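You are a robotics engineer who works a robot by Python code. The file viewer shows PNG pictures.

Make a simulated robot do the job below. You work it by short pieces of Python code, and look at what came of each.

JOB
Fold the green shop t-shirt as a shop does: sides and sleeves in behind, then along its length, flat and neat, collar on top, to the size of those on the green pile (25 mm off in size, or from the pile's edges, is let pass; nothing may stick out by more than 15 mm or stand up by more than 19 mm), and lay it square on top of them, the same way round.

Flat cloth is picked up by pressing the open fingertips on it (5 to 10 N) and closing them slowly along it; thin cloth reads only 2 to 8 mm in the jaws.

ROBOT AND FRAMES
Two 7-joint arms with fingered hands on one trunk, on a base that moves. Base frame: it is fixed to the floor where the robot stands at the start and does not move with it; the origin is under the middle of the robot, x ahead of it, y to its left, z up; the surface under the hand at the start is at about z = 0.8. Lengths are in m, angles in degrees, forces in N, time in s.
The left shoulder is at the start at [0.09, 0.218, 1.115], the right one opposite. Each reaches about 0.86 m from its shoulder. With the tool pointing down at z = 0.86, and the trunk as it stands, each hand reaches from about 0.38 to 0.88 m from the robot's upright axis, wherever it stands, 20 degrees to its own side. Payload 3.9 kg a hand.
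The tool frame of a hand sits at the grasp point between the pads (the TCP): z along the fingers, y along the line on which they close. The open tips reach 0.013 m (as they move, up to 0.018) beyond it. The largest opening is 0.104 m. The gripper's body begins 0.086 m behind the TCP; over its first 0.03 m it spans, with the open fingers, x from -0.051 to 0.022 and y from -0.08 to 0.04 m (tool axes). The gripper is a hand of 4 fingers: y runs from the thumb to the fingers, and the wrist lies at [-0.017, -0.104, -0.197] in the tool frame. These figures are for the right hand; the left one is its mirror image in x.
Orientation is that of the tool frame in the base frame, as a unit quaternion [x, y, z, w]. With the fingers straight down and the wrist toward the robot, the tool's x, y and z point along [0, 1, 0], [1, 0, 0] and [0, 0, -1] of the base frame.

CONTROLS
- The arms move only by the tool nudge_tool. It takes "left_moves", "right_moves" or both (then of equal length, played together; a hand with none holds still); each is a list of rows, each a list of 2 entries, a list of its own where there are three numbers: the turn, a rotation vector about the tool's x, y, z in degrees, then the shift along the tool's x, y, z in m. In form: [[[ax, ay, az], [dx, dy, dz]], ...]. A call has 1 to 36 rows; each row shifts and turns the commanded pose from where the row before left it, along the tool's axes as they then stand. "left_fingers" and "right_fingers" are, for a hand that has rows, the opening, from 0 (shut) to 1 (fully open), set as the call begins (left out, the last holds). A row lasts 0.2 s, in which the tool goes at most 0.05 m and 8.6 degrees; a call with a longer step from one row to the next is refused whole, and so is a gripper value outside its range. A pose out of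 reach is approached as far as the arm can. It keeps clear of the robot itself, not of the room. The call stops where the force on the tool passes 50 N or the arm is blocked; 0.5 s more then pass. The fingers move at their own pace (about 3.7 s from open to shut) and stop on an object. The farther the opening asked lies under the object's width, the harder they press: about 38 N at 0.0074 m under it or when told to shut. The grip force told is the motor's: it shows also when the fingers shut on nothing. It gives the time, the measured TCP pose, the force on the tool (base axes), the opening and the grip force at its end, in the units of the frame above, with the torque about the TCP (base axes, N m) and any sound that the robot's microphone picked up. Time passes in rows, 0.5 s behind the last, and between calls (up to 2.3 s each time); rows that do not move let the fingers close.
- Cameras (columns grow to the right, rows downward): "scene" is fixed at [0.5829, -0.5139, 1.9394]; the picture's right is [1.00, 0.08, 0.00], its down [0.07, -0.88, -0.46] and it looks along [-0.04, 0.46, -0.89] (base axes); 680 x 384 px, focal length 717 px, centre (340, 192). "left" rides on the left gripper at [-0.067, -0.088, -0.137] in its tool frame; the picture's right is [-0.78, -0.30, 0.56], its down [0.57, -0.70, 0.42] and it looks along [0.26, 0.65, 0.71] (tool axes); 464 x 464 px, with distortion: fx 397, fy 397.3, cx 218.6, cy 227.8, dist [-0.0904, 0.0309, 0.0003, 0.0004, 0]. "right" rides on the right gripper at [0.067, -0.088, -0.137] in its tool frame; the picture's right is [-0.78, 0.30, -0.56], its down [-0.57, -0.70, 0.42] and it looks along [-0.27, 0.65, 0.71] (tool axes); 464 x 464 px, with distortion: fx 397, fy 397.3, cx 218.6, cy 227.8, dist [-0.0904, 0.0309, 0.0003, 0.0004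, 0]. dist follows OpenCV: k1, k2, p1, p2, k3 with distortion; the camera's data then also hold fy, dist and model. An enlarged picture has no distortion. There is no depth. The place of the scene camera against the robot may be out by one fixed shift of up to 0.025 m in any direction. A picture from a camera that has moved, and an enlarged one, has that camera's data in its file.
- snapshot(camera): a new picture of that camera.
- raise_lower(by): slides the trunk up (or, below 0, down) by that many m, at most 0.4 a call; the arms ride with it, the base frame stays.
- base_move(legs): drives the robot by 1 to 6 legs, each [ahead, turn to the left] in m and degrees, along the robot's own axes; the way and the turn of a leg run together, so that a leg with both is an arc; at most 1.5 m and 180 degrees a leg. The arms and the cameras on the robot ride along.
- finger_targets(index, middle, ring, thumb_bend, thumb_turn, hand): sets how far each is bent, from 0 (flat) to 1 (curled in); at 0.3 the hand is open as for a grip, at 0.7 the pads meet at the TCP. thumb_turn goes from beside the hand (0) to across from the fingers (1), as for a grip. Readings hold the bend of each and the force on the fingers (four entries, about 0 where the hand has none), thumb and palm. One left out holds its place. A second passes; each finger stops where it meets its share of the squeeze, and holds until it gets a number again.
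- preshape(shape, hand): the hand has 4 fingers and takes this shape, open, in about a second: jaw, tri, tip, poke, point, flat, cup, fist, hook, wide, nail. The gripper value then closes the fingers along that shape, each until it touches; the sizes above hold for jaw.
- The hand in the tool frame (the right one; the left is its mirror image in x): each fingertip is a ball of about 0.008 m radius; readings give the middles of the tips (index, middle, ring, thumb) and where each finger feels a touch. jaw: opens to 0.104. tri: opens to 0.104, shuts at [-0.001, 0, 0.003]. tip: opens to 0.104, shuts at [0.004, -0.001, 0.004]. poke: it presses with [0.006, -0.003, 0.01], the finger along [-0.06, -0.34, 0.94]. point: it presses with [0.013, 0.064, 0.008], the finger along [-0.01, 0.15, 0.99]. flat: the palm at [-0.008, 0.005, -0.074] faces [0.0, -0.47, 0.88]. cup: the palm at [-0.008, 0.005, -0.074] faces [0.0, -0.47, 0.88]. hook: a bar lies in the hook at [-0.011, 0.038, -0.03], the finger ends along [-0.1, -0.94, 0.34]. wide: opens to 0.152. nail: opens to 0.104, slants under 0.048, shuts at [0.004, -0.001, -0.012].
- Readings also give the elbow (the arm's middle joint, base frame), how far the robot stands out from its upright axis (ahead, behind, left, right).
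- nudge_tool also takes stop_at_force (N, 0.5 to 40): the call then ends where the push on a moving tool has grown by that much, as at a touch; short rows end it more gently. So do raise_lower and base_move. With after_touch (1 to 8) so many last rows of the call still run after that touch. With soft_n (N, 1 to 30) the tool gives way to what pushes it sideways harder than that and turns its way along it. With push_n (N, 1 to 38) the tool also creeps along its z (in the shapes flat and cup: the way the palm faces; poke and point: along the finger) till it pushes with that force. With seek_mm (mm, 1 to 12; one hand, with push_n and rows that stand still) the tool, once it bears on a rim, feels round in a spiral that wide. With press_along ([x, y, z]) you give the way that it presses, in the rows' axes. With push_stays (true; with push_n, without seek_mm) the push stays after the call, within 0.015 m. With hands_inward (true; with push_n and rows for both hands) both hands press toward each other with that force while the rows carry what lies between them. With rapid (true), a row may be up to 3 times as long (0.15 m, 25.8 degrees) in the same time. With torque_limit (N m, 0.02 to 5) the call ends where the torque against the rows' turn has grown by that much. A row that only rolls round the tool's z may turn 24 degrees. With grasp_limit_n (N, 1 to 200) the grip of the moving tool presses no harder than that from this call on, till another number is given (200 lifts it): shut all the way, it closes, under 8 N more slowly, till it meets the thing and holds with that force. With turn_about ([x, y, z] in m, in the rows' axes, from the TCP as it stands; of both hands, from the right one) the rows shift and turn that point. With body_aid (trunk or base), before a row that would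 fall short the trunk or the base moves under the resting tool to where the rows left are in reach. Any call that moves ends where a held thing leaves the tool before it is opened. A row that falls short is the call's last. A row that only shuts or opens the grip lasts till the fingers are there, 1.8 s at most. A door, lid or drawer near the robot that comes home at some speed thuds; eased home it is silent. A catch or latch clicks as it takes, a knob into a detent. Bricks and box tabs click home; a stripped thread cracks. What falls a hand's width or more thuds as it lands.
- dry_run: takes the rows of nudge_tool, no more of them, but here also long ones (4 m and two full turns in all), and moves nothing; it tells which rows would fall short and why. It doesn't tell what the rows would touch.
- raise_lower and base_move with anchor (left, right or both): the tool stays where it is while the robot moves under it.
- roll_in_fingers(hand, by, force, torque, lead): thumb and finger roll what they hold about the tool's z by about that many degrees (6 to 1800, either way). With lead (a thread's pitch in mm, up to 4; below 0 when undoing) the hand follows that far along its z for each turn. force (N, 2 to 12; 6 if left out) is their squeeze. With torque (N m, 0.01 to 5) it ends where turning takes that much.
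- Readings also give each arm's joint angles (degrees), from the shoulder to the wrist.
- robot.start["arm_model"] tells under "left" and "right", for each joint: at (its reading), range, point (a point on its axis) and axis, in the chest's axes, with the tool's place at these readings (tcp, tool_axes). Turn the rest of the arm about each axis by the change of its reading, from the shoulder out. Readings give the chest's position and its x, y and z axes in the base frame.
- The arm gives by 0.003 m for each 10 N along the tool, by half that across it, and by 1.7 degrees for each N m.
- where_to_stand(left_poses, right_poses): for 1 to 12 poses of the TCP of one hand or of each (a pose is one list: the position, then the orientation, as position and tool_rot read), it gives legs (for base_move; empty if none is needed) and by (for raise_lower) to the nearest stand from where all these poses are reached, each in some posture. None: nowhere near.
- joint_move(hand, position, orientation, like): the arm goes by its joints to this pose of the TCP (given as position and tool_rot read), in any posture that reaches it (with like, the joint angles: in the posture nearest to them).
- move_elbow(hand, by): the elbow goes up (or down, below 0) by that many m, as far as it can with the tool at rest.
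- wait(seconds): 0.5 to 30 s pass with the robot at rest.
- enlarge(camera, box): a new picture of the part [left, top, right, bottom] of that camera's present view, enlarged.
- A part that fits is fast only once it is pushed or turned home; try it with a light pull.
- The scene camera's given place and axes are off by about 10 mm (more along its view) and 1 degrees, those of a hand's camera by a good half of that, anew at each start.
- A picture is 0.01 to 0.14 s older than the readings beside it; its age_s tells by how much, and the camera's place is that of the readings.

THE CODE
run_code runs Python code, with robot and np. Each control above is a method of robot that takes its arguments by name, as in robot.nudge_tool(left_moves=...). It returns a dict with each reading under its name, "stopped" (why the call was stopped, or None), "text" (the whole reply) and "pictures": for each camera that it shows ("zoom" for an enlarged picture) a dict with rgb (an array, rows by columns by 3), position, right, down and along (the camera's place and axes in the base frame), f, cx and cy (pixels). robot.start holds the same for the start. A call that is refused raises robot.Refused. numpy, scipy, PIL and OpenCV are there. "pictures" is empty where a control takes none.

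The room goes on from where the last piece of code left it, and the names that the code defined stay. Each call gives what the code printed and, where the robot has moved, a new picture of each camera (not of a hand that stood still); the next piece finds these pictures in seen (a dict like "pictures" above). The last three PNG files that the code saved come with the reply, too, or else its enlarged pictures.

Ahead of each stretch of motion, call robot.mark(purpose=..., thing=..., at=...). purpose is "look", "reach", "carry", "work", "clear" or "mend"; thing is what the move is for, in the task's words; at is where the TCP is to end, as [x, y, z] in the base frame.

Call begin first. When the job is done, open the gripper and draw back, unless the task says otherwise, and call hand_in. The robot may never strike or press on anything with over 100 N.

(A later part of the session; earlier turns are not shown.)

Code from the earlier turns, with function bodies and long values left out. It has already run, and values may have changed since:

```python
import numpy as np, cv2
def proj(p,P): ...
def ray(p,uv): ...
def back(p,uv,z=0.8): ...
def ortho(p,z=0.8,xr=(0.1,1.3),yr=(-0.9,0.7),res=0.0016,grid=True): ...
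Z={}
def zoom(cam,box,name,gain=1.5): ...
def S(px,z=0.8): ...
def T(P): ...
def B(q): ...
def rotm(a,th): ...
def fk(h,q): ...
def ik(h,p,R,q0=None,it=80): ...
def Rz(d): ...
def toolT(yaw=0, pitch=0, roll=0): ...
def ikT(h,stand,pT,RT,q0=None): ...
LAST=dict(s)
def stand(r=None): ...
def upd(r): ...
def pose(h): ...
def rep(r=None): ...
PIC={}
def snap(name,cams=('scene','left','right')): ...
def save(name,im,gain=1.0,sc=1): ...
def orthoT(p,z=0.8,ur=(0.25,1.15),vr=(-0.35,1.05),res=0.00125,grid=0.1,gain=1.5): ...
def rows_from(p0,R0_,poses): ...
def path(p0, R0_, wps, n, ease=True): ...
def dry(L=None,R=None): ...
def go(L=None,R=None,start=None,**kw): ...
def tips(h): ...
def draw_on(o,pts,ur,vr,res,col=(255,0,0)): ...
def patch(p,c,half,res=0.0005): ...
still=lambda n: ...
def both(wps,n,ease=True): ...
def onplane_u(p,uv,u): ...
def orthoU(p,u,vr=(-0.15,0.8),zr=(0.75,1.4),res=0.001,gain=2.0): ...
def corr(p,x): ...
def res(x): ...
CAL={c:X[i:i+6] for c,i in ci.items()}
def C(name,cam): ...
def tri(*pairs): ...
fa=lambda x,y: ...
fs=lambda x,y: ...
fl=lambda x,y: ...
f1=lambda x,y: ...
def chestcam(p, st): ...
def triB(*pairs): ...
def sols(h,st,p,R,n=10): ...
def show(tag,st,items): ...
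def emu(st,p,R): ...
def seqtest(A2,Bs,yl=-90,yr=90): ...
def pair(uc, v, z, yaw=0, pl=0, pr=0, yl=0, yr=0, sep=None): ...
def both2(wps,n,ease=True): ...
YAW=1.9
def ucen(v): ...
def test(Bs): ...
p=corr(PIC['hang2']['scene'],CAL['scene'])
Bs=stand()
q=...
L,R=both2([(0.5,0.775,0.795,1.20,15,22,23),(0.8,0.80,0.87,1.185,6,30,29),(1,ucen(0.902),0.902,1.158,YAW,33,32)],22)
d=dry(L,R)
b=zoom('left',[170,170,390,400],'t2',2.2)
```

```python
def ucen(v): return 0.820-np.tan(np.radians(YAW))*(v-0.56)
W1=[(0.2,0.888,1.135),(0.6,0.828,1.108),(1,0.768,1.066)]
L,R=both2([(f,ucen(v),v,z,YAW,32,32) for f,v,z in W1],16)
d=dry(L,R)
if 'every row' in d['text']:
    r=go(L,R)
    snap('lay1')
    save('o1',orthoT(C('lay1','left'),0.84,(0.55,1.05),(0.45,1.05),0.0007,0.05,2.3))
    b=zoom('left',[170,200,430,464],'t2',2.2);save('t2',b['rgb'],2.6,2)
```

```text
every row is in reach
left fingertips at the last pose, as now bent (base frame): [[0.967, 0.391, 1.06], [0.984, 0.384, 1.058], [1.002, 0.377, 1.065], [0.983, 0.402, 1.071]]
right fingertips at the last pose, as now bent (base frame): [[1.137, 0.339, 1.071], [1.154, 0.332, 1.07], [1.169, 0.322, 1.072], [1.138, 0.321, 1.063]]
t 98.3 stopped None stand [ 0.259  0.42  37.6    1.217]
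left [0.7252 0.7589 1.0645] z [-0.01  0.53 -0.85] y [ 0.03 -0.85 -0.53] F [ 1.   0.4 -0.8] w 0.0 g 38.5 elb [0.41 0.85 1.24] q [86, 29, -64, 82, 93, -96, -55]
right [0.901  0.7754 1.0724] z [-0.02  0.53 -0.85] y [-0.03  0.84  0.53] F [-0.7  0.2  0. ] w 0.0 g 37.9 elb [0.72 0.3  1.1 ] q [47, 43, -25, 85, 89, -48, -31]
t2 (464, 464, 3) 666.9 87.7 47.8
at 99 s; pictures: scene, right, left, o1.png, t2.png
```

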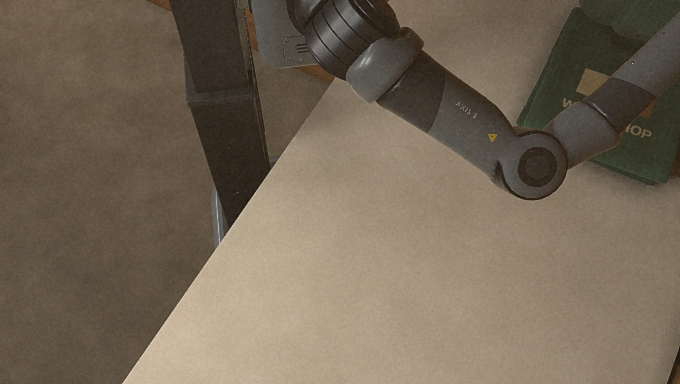

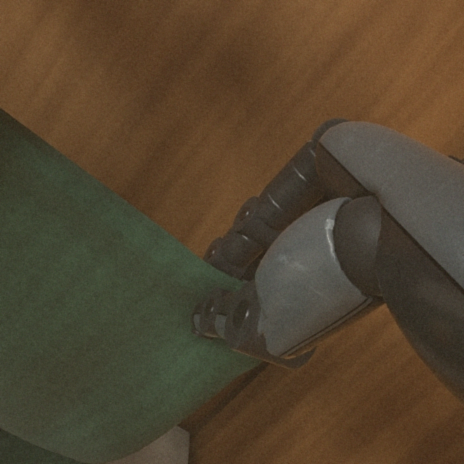

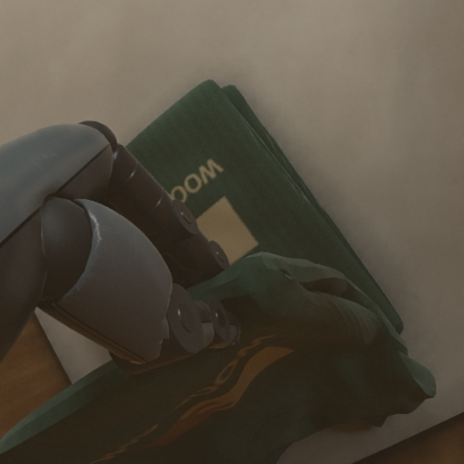

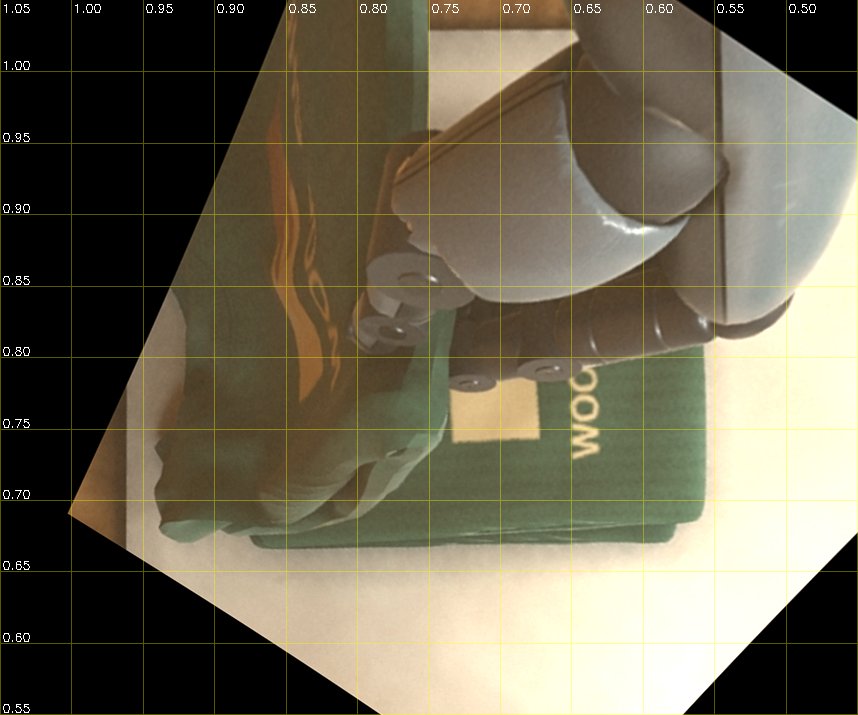

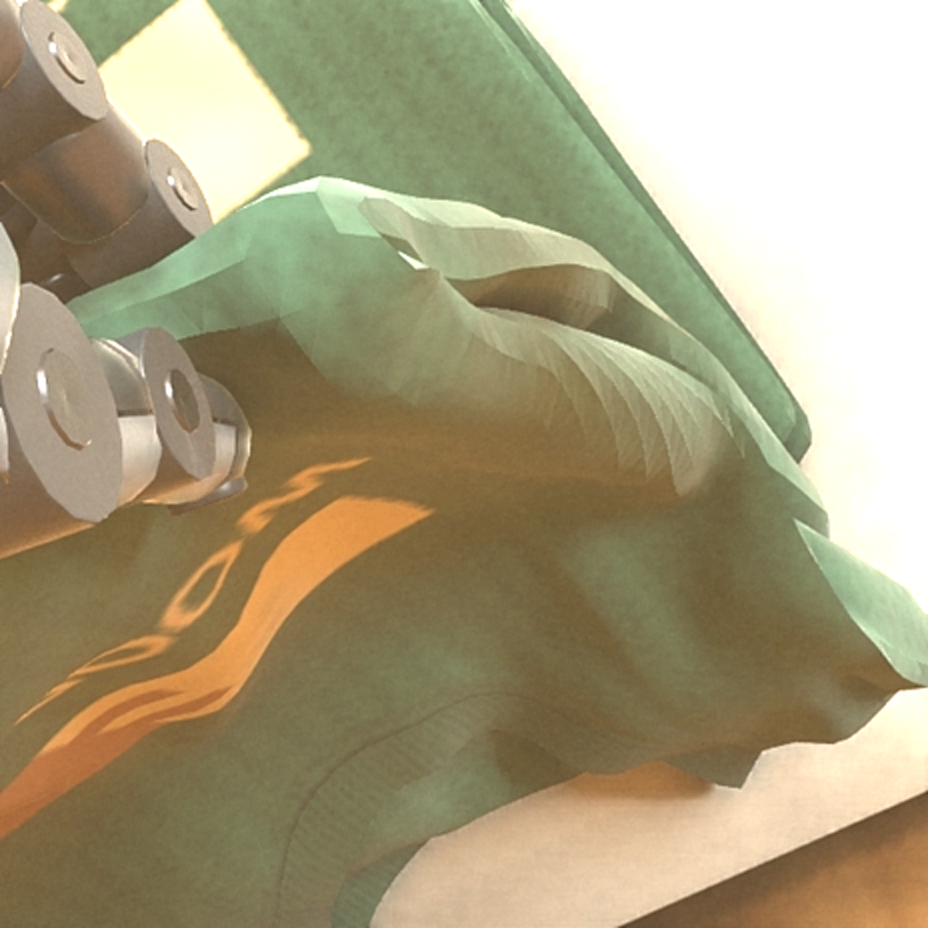

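```python
W2=[(0.38,0.70,1.016),(0.75,0.643,0.952),(1,0.612,0.905)]
L,R=both2([(f,ucen(v),v,z,YAW,32,32) for f,v,z in W2],18)
d=dry(L,R)
if 'every row' in d['text']:
    r=go(L,R)
    snap('lay2')
    save('o1',np.hstack([orthoT(C('lay2',c),0.85,(0.55,1.05),(0.45,1.05),0.0008,0.05,2.0) for c in('scene','left')]))
    save('t1',np.hstack([PIC['lay2']['left']['rgb']*2.2,PIC['lay2']['right']['rgb']*2.0]),1,2)
```

```text
every row is in reach
left fingertips at the last pose, as now bent (base frame): [[0.907, 0.247, 0.9], [0.923, 0.24, 0.898], [0.941, 0.233, 0.905], [0.922, 0.258, 0.911]]
right fingertips at the last pose, as now bent (base frame): [[1.077, 0.195, 0.91], [1.093, 0.188, 0.91], [1.108, 0.178, 0.912], [1.078, 0.177, 0.903]]
t 102.8 stopped None stand [ 0.259  0.42  37.6    1.215]
left [0.7297 0.6028 0.905 ] z [-0.02  0.53 -0.85] y [ 0.03 -0.85 -0.53] F [ 1.4  0.8 -0.9] w 0.0 g 38.0 elb [0.45 0.77 1.17] q [79, 9, -77, 79, 81, -82, -41]
right [0.9061 0.6195 0.9118] z [-0.02  0.53 -0.85] y [-0.03  0.85  0.53] F [-1.3  0.4  0.1] w 0.0 g 38.3 elb [0.67 0.19 1.04] q [19, 49, -13, 90, 104, -49, -58]
at 104 s; pictures: scene, right, left, o1.png, t1.png
```

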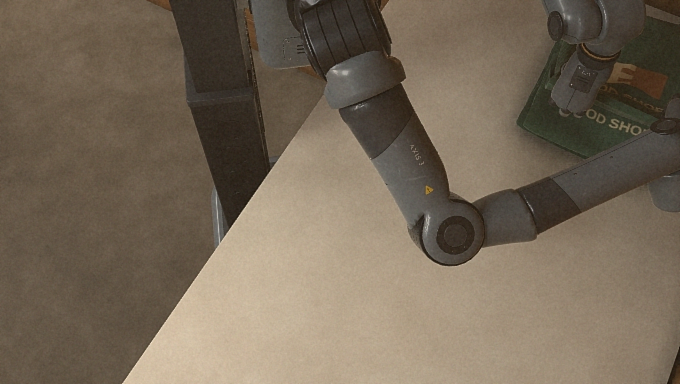

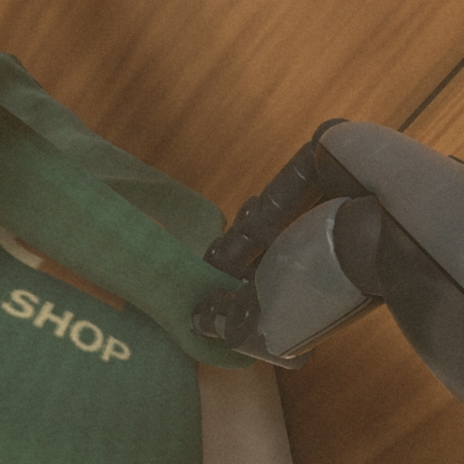

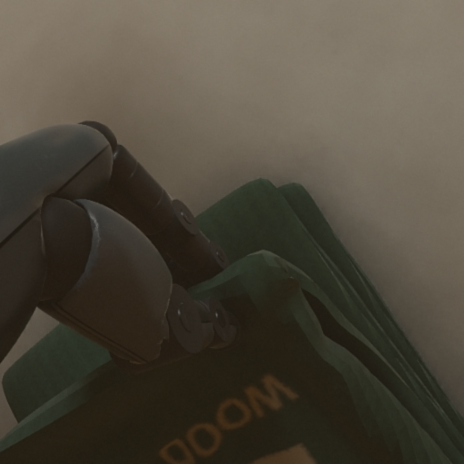

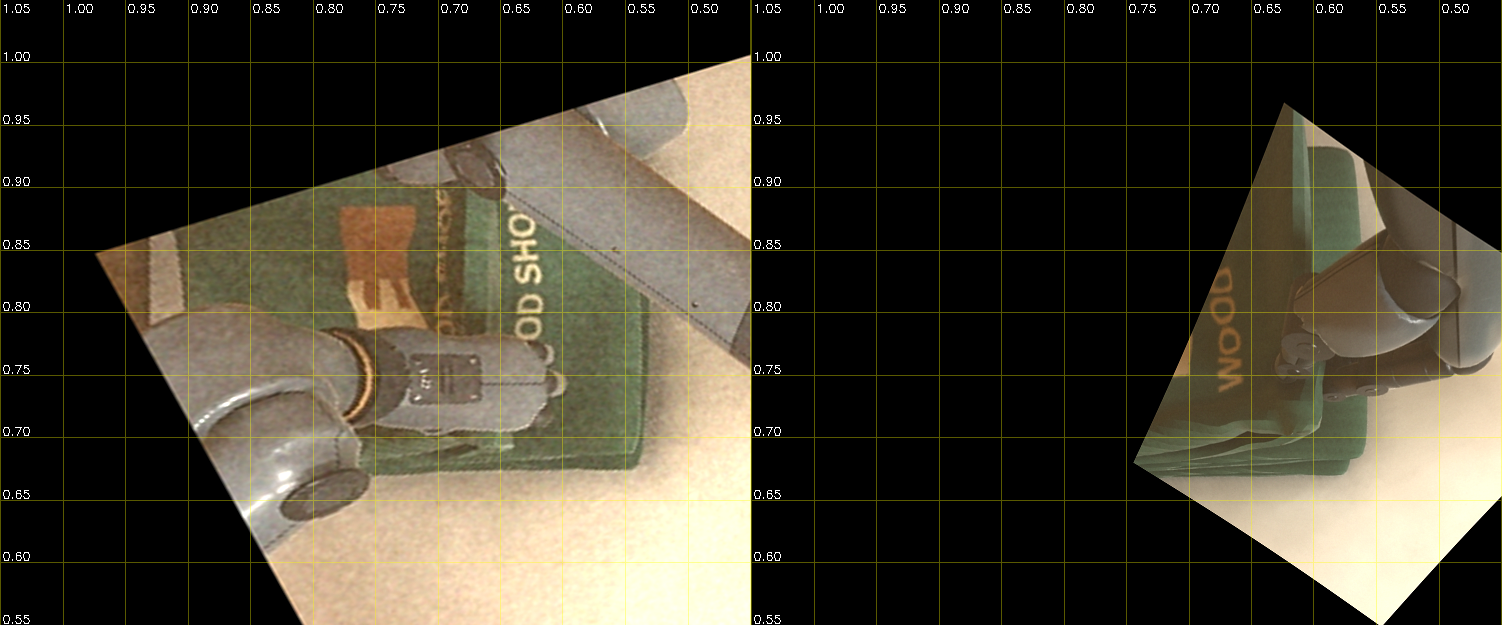

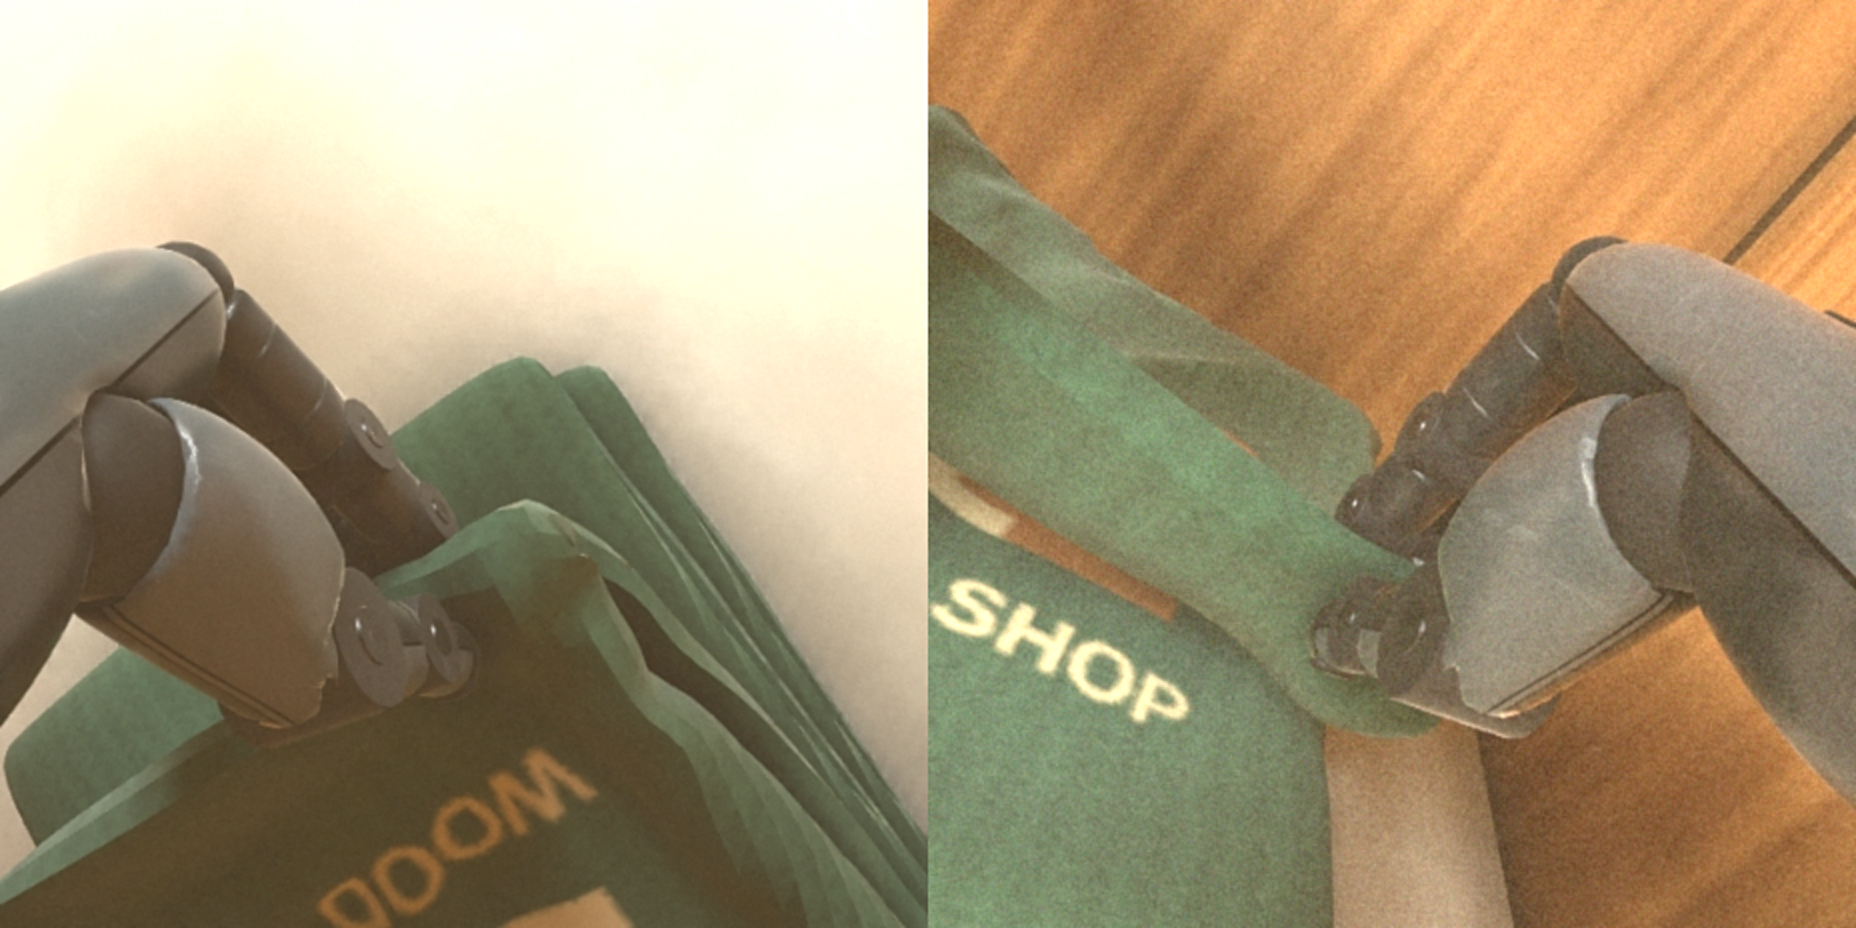

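```python
L,R=both2([(0.5,ucen(0.596),0.595,0.878,YAW,41,39),(1,ucen(0.582),0.581,0.853,YAW,50,45)],12)
d=dry(L,R)
if 'every row' in d['text']:
    r=go(L,R)
    snap('lay3')
    save('o1',np.hstack([orthoT(C('lay3',c),0.845,(0.55,1.05),(0.45,1.05),0.0008,0.05,2.0) for c in('scene','left')]))
    save('t1',np.hstack([PIC['lay3']['left']['rgb']*2.2,PIC['lay3']['right']['rgb']*2.0]),1,2)
```

```text
every row is in reach
left fingertips at the last pose, as now bent (base frame): [[0.897, 0.22, 0.845], [0.913, 0.213, 0.844], [0.93, 0.205, 0.85], [0.91, 0.227, 0.861]]
right fingertips at the last pose, as now bent (base frame): [[1.064, 0.165, 0.86], [1.081, 0.159, 0.859], [1.096, 0.148, 0.861], [1.066, 0.15, 0.85]]
t 110.4 stopped None stand [ 0.259  0.42  37.6    1.216]
left [0.7321 0.5718 0.8549] z [-0.02  0.76 -0.64] y [ 0.03 -0.64 -0.77] F [ 0.3  1.6 11. ] w 0.0 g 38.0 elb [0.48 0.69 1.17] q [85, -9, -92, 63, 78, -81, -34]
right [0.9065 0.5867 0.8611] z [-0.02  0.7  -0.71] y [-0.02  0.71  0.71] F [-1.   0.8  2.1] w 0.0 g 38.3 elb [0.63 0.21 1.  ] q [13, 38, -1, 77, 117, -58, -83]
at 112 s; pictures: scene, right, left, o1.png, t1.png
```

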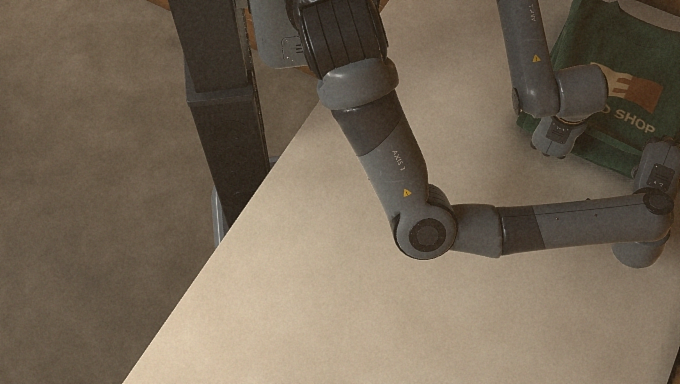

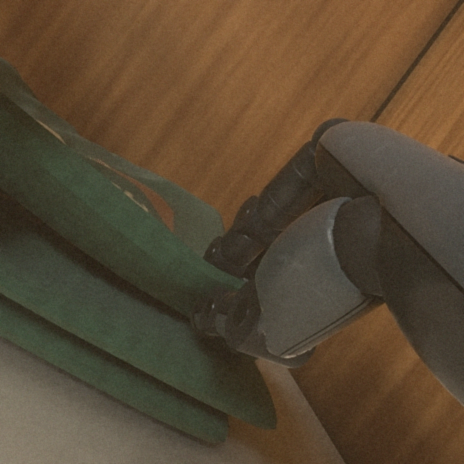

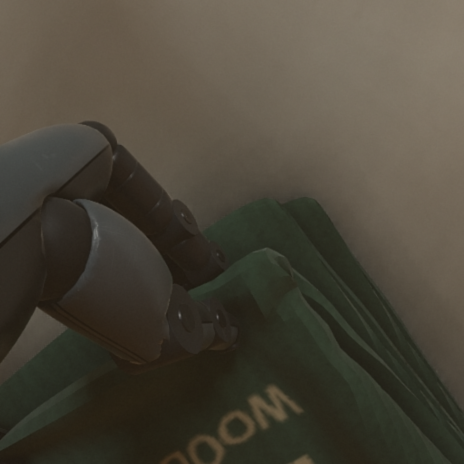

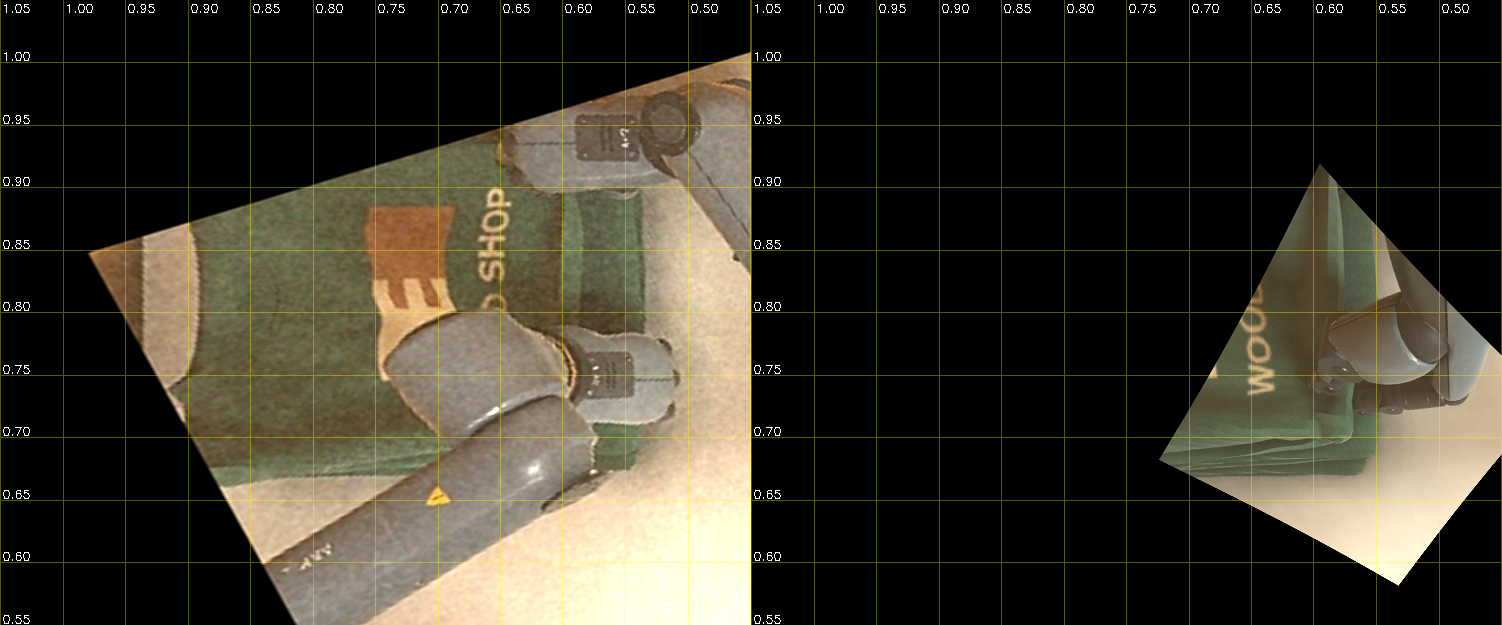

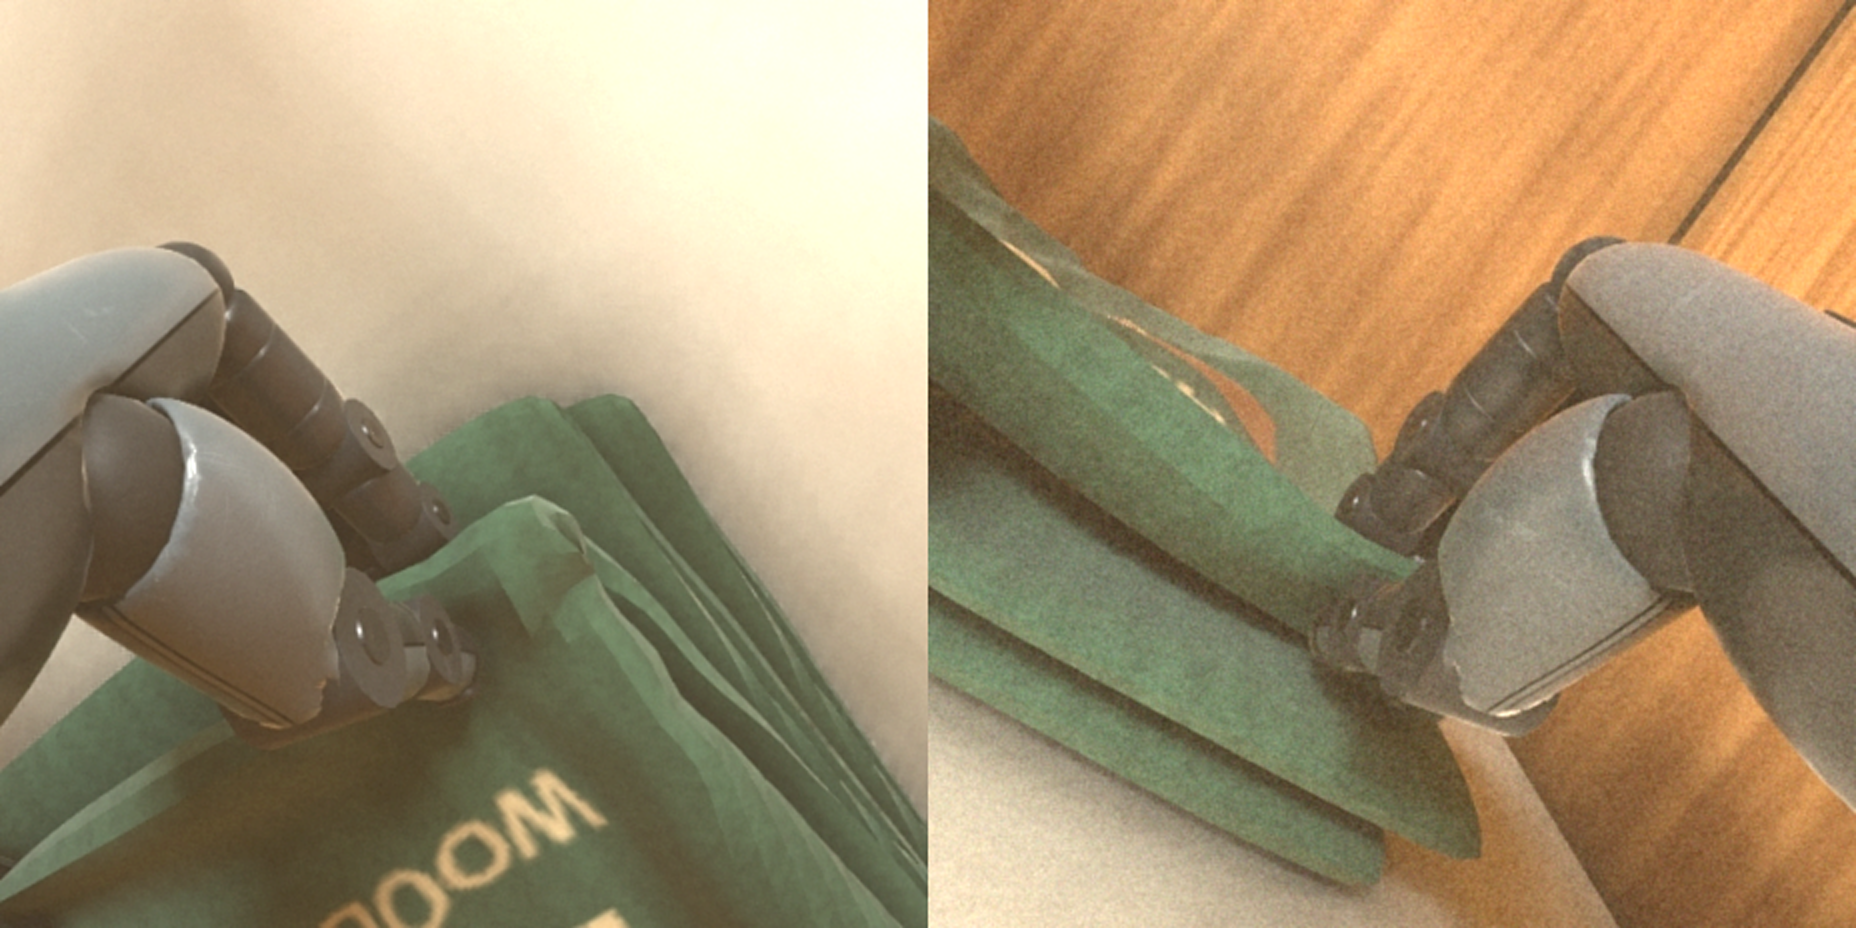

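```python
L,R=both2([(0.45,ucen(0.578),0.579,0.859,YAW,50,46),(1,ucen(0.571),0.571,0.859,YAW,50,47)],5)
r=go(L,R)
robot.mark(purpose='clear',thing='green shop t-shirt',at=B([0.73,0.49,0.93]).tolist())
L,R=both2([(0.42,ucen(0.57),0.568,0.866,YAW,50,47),(0.68,ucen(0.57),0.543,0.878,YAW,48,46),(1,ucen(0.57),0.495,0.93,YAW,35,35)],15,ease=False)
d=dry(L,R)
if 'every row' in d['text']:
    r=go(L,R,left_fingers=0.26,right_fingers=0.26)
    snap('rel2')
    save('o1',np.hstack([orthoT(C('rel2',c),0.85,(0.55,1.05),(0.45,1.05),0.0008,0.05,2.0) for c in('scene','left')]))
    save('t1',np.hstack([PIC['rel2']['left']['rgb']*2.2,PIC['rel2']['right']['rgb']*2.0]),1,2)
```

```text
t 115.0 stopped None stand [ 0.259  0.42  37.6    1.215]
left [0.7318 0.562  0.854 ] z [-0.03  0.77 -0.64] y [ 0.02 -0.64 -0.77] F [2.8 0.8 4.3] w 0.0 g 37.3 elb [0.48 0.67 1.16] q [85, -11, -92, 60, 79, -82, -35]
right [0.9087 0.5769 0.8654] z [-0.02  0.73 -0.68] y [-0.02  0.68  0.73] F [-1.6  0.8  0.6] w 0.0 g 38.3 elb [0.63 0.2  1.  ] q [12, 38, 1, 76, 119, -60, -85]
every row is in reach
left fingertips at the last pose, as now bent (base frame): [[0.86, 0.142, 0.923], [0.877, 0.135, 0.922], [0.894, 0.128, 0.928], [0.875, 0.152, 0.935]]
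right fingertips at the last pose, as now bent (base frame): [[1.028, 0.088, 0.936], [1.046, 0.083, 0.935], [1.06, 0.071, 0.937], [1.03, 0.071, 0.928]]
t 120.5 stopped None stand [ 0.259  0.42  37.6    1.216]
left [0.7313 0.4862 0.9281] z [-0.02  0.57 -0.82] y [ 0.03 -0.82 -0.57] F [ 0.5  0.3 -0.2] w 0.0287 g 0.0 elb [0.49 0.68 1.23] q [97, -7, -85, 69, 95, -75, -33]
right [0.9068 0.5023 0.9378] z [-0.02  0.58 -0.82] y [-0.03  0.82  0.58] F [-0.   0.3  0.2] w 0.0287 g 0.0 elb [0.63 0.13 1.05] q [3, 54, 5, 94, 117, -59, -66]
at 121 s; pictures: scene, right, left, o1.png, t1.png
```

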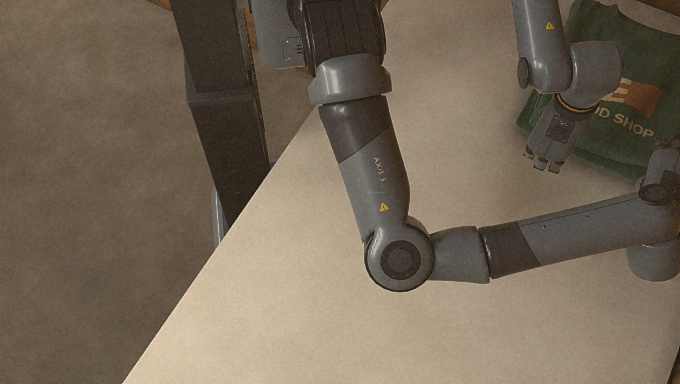

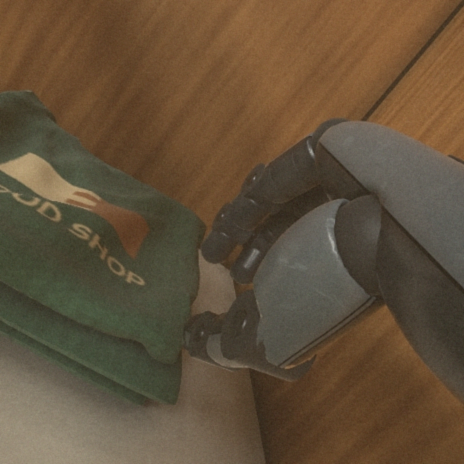

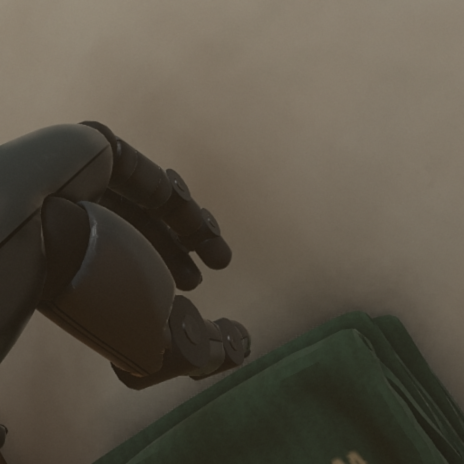

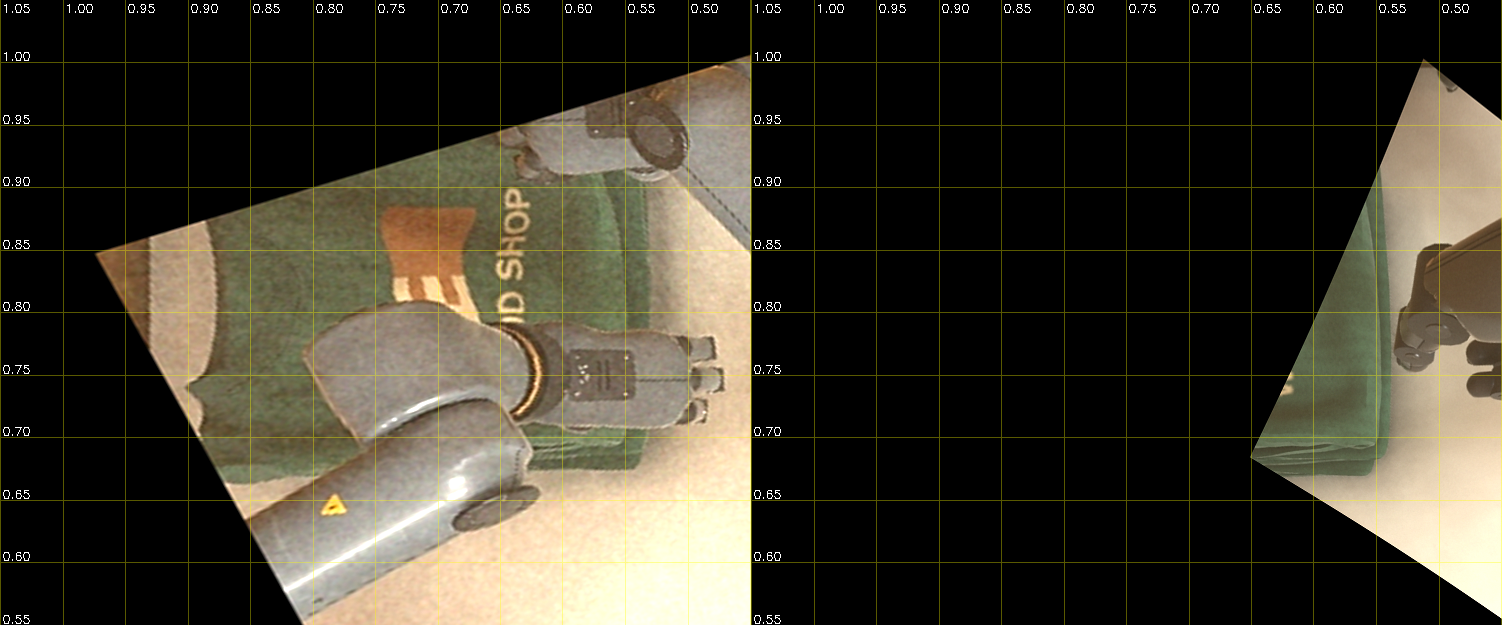

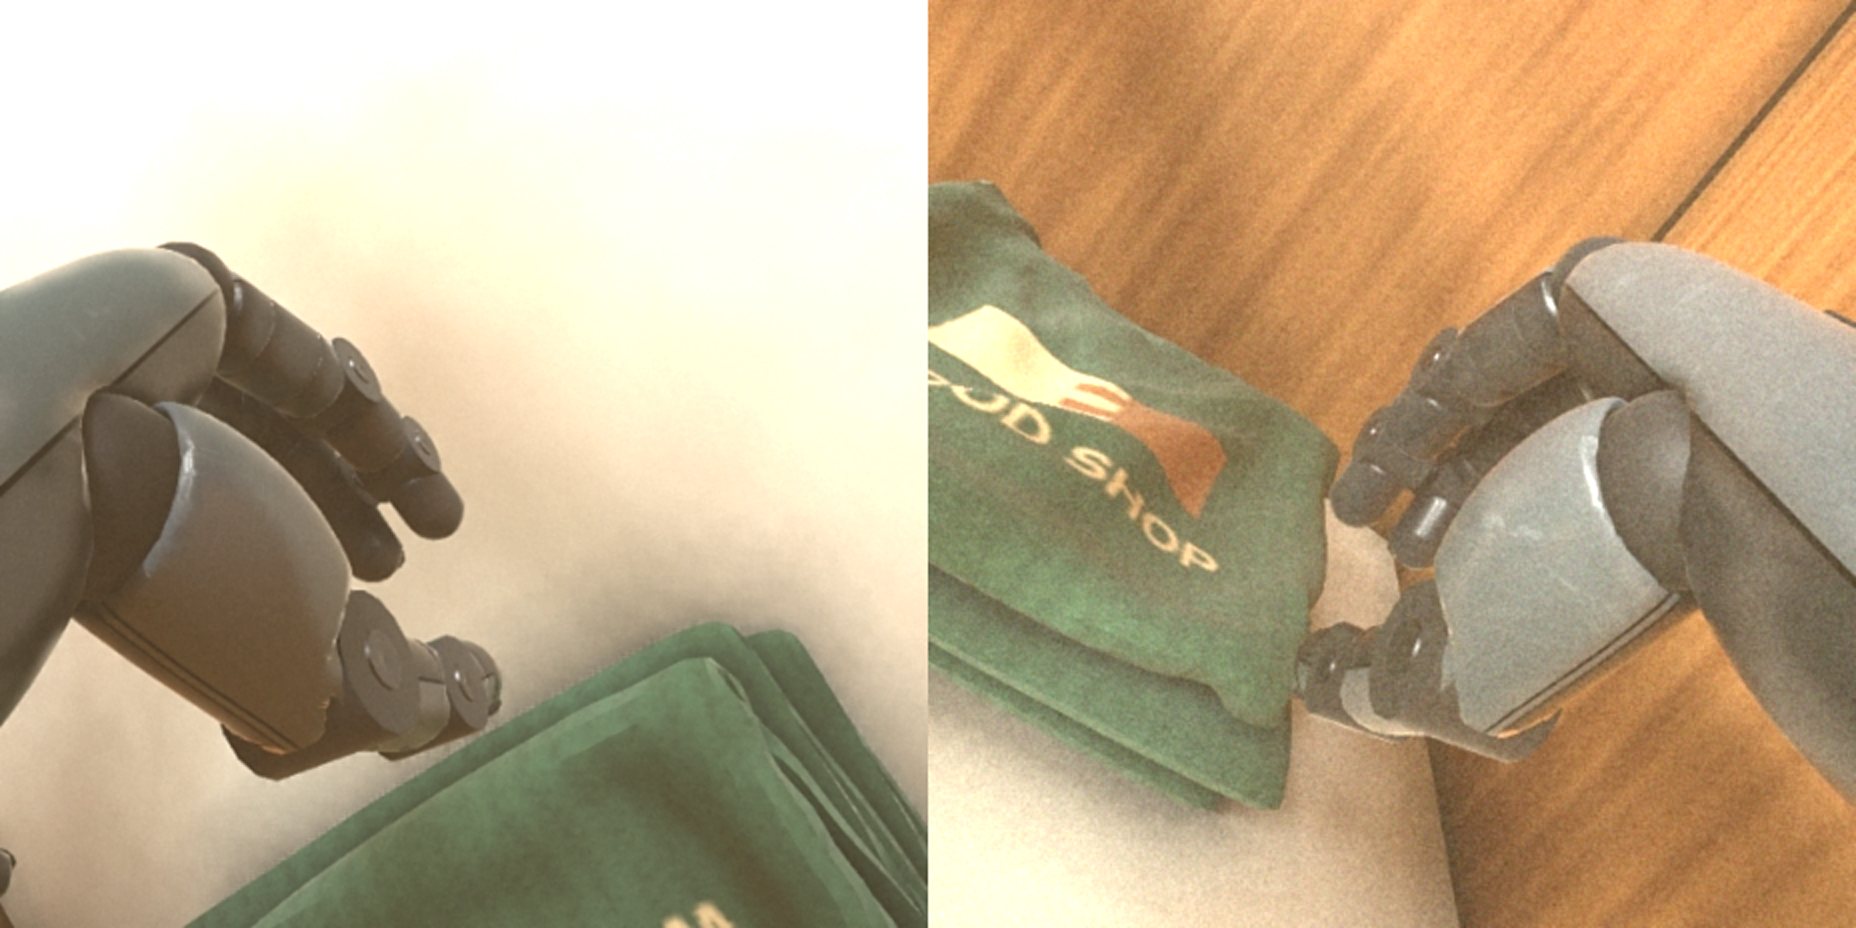

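```python
robot.mark(purpose='clear',thing='green shop t-shirt',at=B([0.58,0.68,1.04]).tolist())
L=path(*pose('left'),[(0.5,(0.66,0.56,0.99),toolT(-45,-12)),(1,(0.58,0.68,1.04),toolT(0,8))],20)
R=path(*pose('right'),[(1,(0.87,0.33,1.03),toolT(72,10))],20)
d=dry(L,R)
Bs=stand();q=LAST['left_joint angles']
for P_,R_ in L[3::4]:
    q,e,pts=ikT('left',Bs,P_,R_,q)
    sh,wr=pts[1],pts[5];D=np.linalg.norm(wr-sh);a=(0.291**2-0.353**2+D*D)/(2*D);n=(wr-sh)/D
    print(round(e,3),q.round().astype(int).tolist(),pts[3].round(2),'max elbow v',round((sh+a*n)[1]+np.sqrt(0.291**2-a*a)*np.sqrt(1-n[1]**2),3))
```

```text
every row is in reach
left fingertips at the last pose, as now bent (base frame): [[0.826, 0.361, 1.039], [0.835, 0.379, 1.039], [0.843, 0.398, 1.043], [0.79, 0.388, 1.034]]
right fingertips at the last pose, as now bent (base frame): [[0.936, -0.039, 1.029], [0.95, -0.052, 1.029], [0.965, -0.066, 1.033], [0.913, -0.077, 1.022]]
0.0 [95, 6, -84, 85, 94, -70, -17] [0.47 0.74 1.24] max elbow v 0.747
0.0 [93, 25, -83, 106, 88, -60, 6] [0.43 0.83 1.25] max elbow v 0.83
0.0 [89, 46, -84, 128, 70, -53, 37] [0.34 0.9  1.27] max elbow v 0.9
0.0 [40, 38, -49, 141, 40, -86, 36] [0.26 0.87 1.05] max elbow v 0.931
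0.0 [7, -8, -36, 141, -3, -106, -2] [0.26 0.63 0.94] max elbow v 0.932
at 121 s; pictures: scene
```

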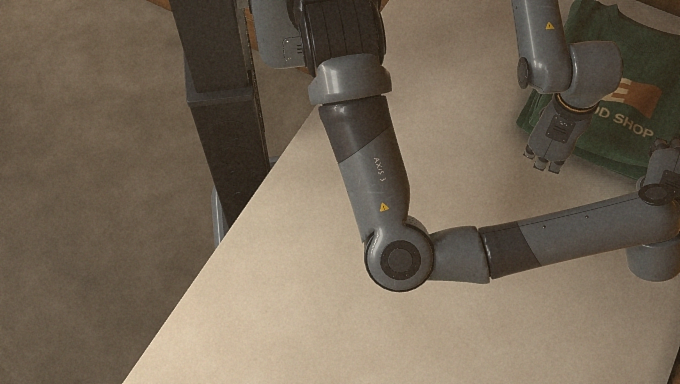

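```python
L=path(*pose('left'),[(1,(0.60,0.48,0.99),toolT(-65,-10))],14)
R=path(*pose('right'),[(1,(0.87,0.33,1.03),toolT(72,10))],14)
d=dry(L,R)
if 'every row' in d['text']:
    r=go(L,R)
    snap('m1')
    p=zoom('scene',[500,0,680,200],'zs3',1.9);save('t1',p['rgb'][:,320:],1.8,2.5)
    b=zoom('right',[0,60,270,330],'zr3',1.9);save('t2',b['rgb'],2.0,2.2)
    save('o1',np.hstack([orthoT(corr(Z[n],CAL[c]),0.85,(0.6,1.02),(0.5,0.98),0.0006,0.05,1.9) for n,c in(('zs3','scene'),('zr3','right'))]))
```

```text
every row is in reach
left fingertips at the last pose, as now bent (base frame): [[0.736, 0.169, 0.983], [0.756, 0.168, 0.983], [0.776, 0.167, 0.987], [0.745, 0.212, 0.992]]
right fingertips at the last pose, as now bent (base frame): [[0.936, -0.038, 1.029], [0.95, -0.052, 1.029], [0.965, -0.066, 1.033], [0.913, -0.077, 1.023]]
t 123.9 stopped None stand [ 0.259  0.42  37.6    1.216]
left [0.5999 0.4803 0.9902] z [-0.08  0.16 -0.98] y [ 0.41 -0.9  -0.17] F [ 0.2 -0.  -0.1] w 0.0287 g 0.1 elb [0.41 0.85 1.25] q [90, 30, -81, 124, 84, -55, 11]
right [0.869  0.3299 1.0294] z [ 0.05  0.16 -0.98] y [0.31 0.94 0.17] F [-0.4  0.2  0.3] w 0.0287 g 0.0 elb [0.54 0.01 1.17] q [-39, 71, 44, 121, 106, -59, -31]
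zs3 (384, 680, 3) 1375.8 27.2 368.6
zr3 (464, 464, 3) 657.8 377.2 289.3
at 124 s; pictures: scene, right, left, zr3.png, t2.png, o1.png
```

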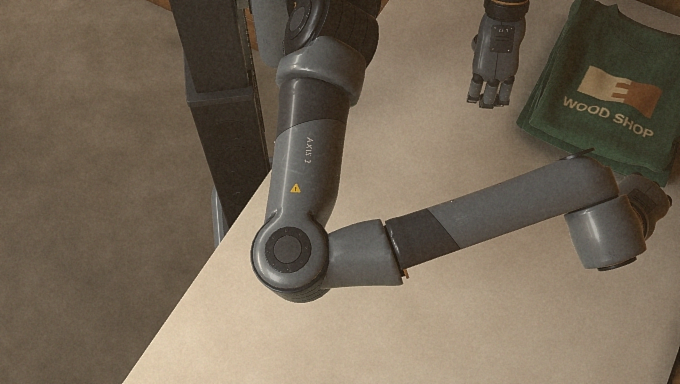

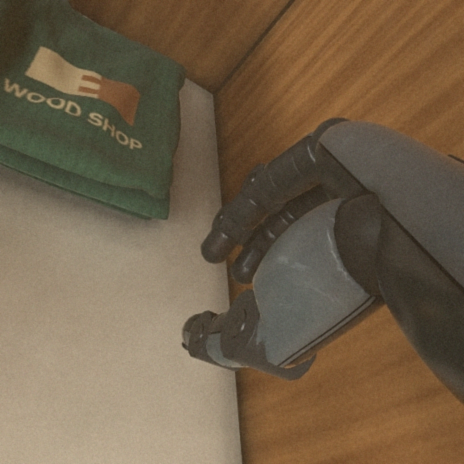

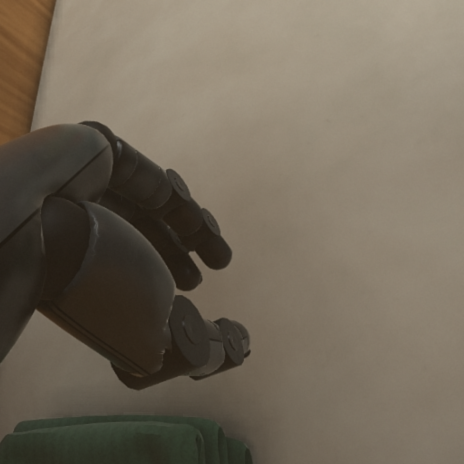

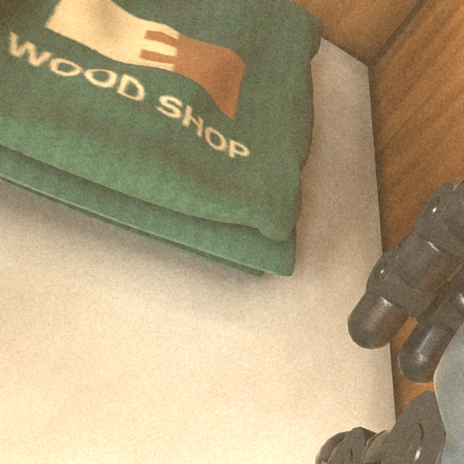

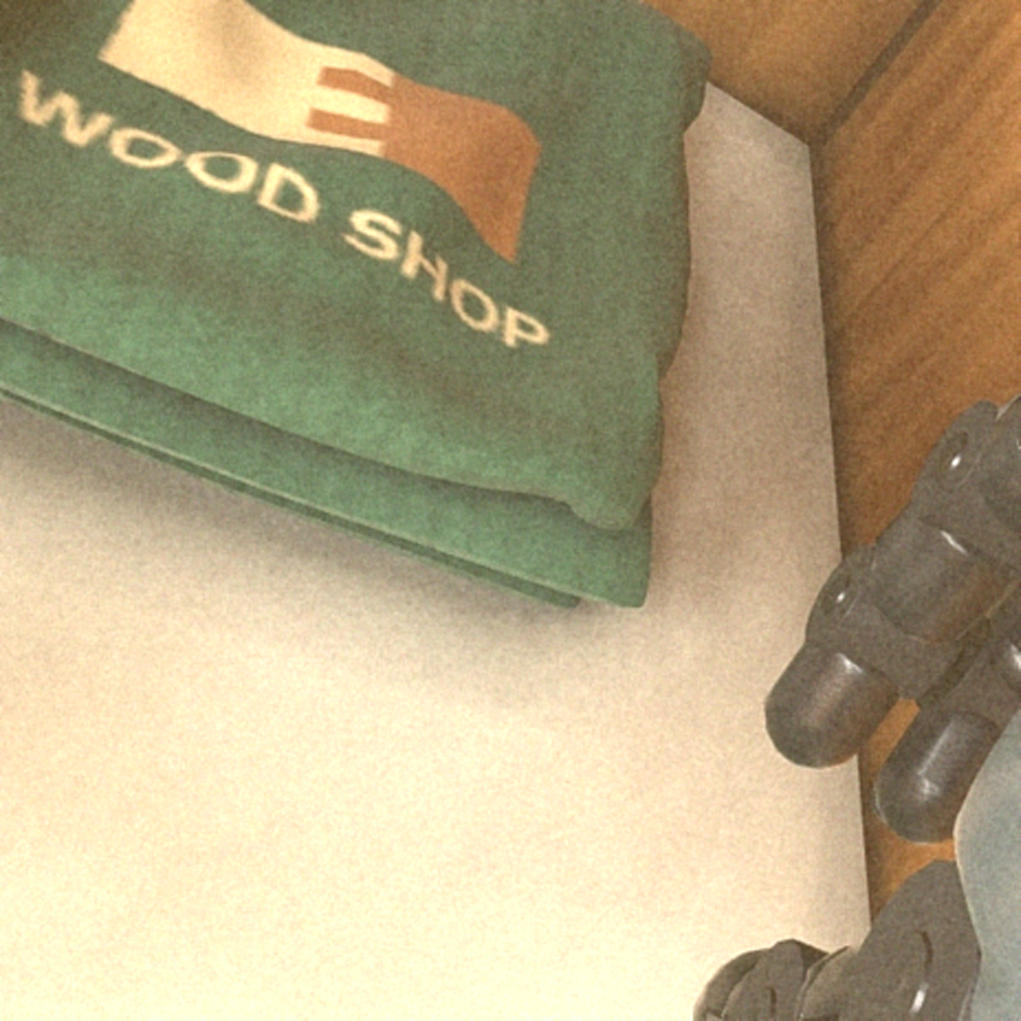

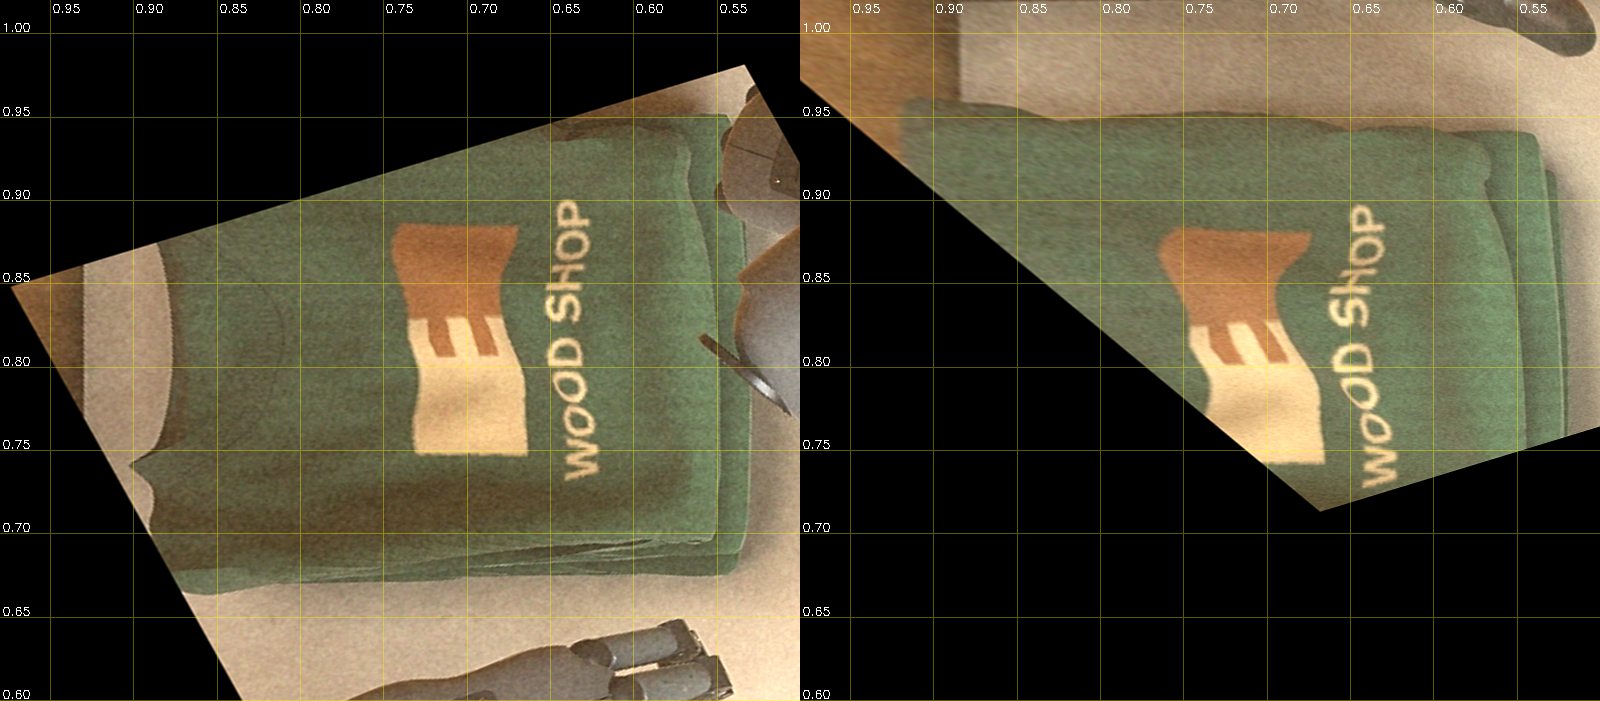

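```python
def avg(cam,box,n=10):
    acc=0
    for i in range(n):
        p=robot.enlarge(camera=cam,box=box)['pictures']['zoom'];acc=acc+p['rgb'].astype(np.float32)
    q=corr(p,CAL[cam]);q['rgb']=acc/n;return q
aS=avg('scene',[505,0,680,190],12);aR=avg('right',[0,0,230,230],12)
save('t1',aS['rgb'][:,300:],1.9,2.5);save('t2',aR['rgb'],2.1,2.2)
save('t3',PIC['rel2']['right']['rgb'][60:420,0:260],2.2,3)
```

```text
at 124 s; pictures: t1.png, t2.png, t3.png
```

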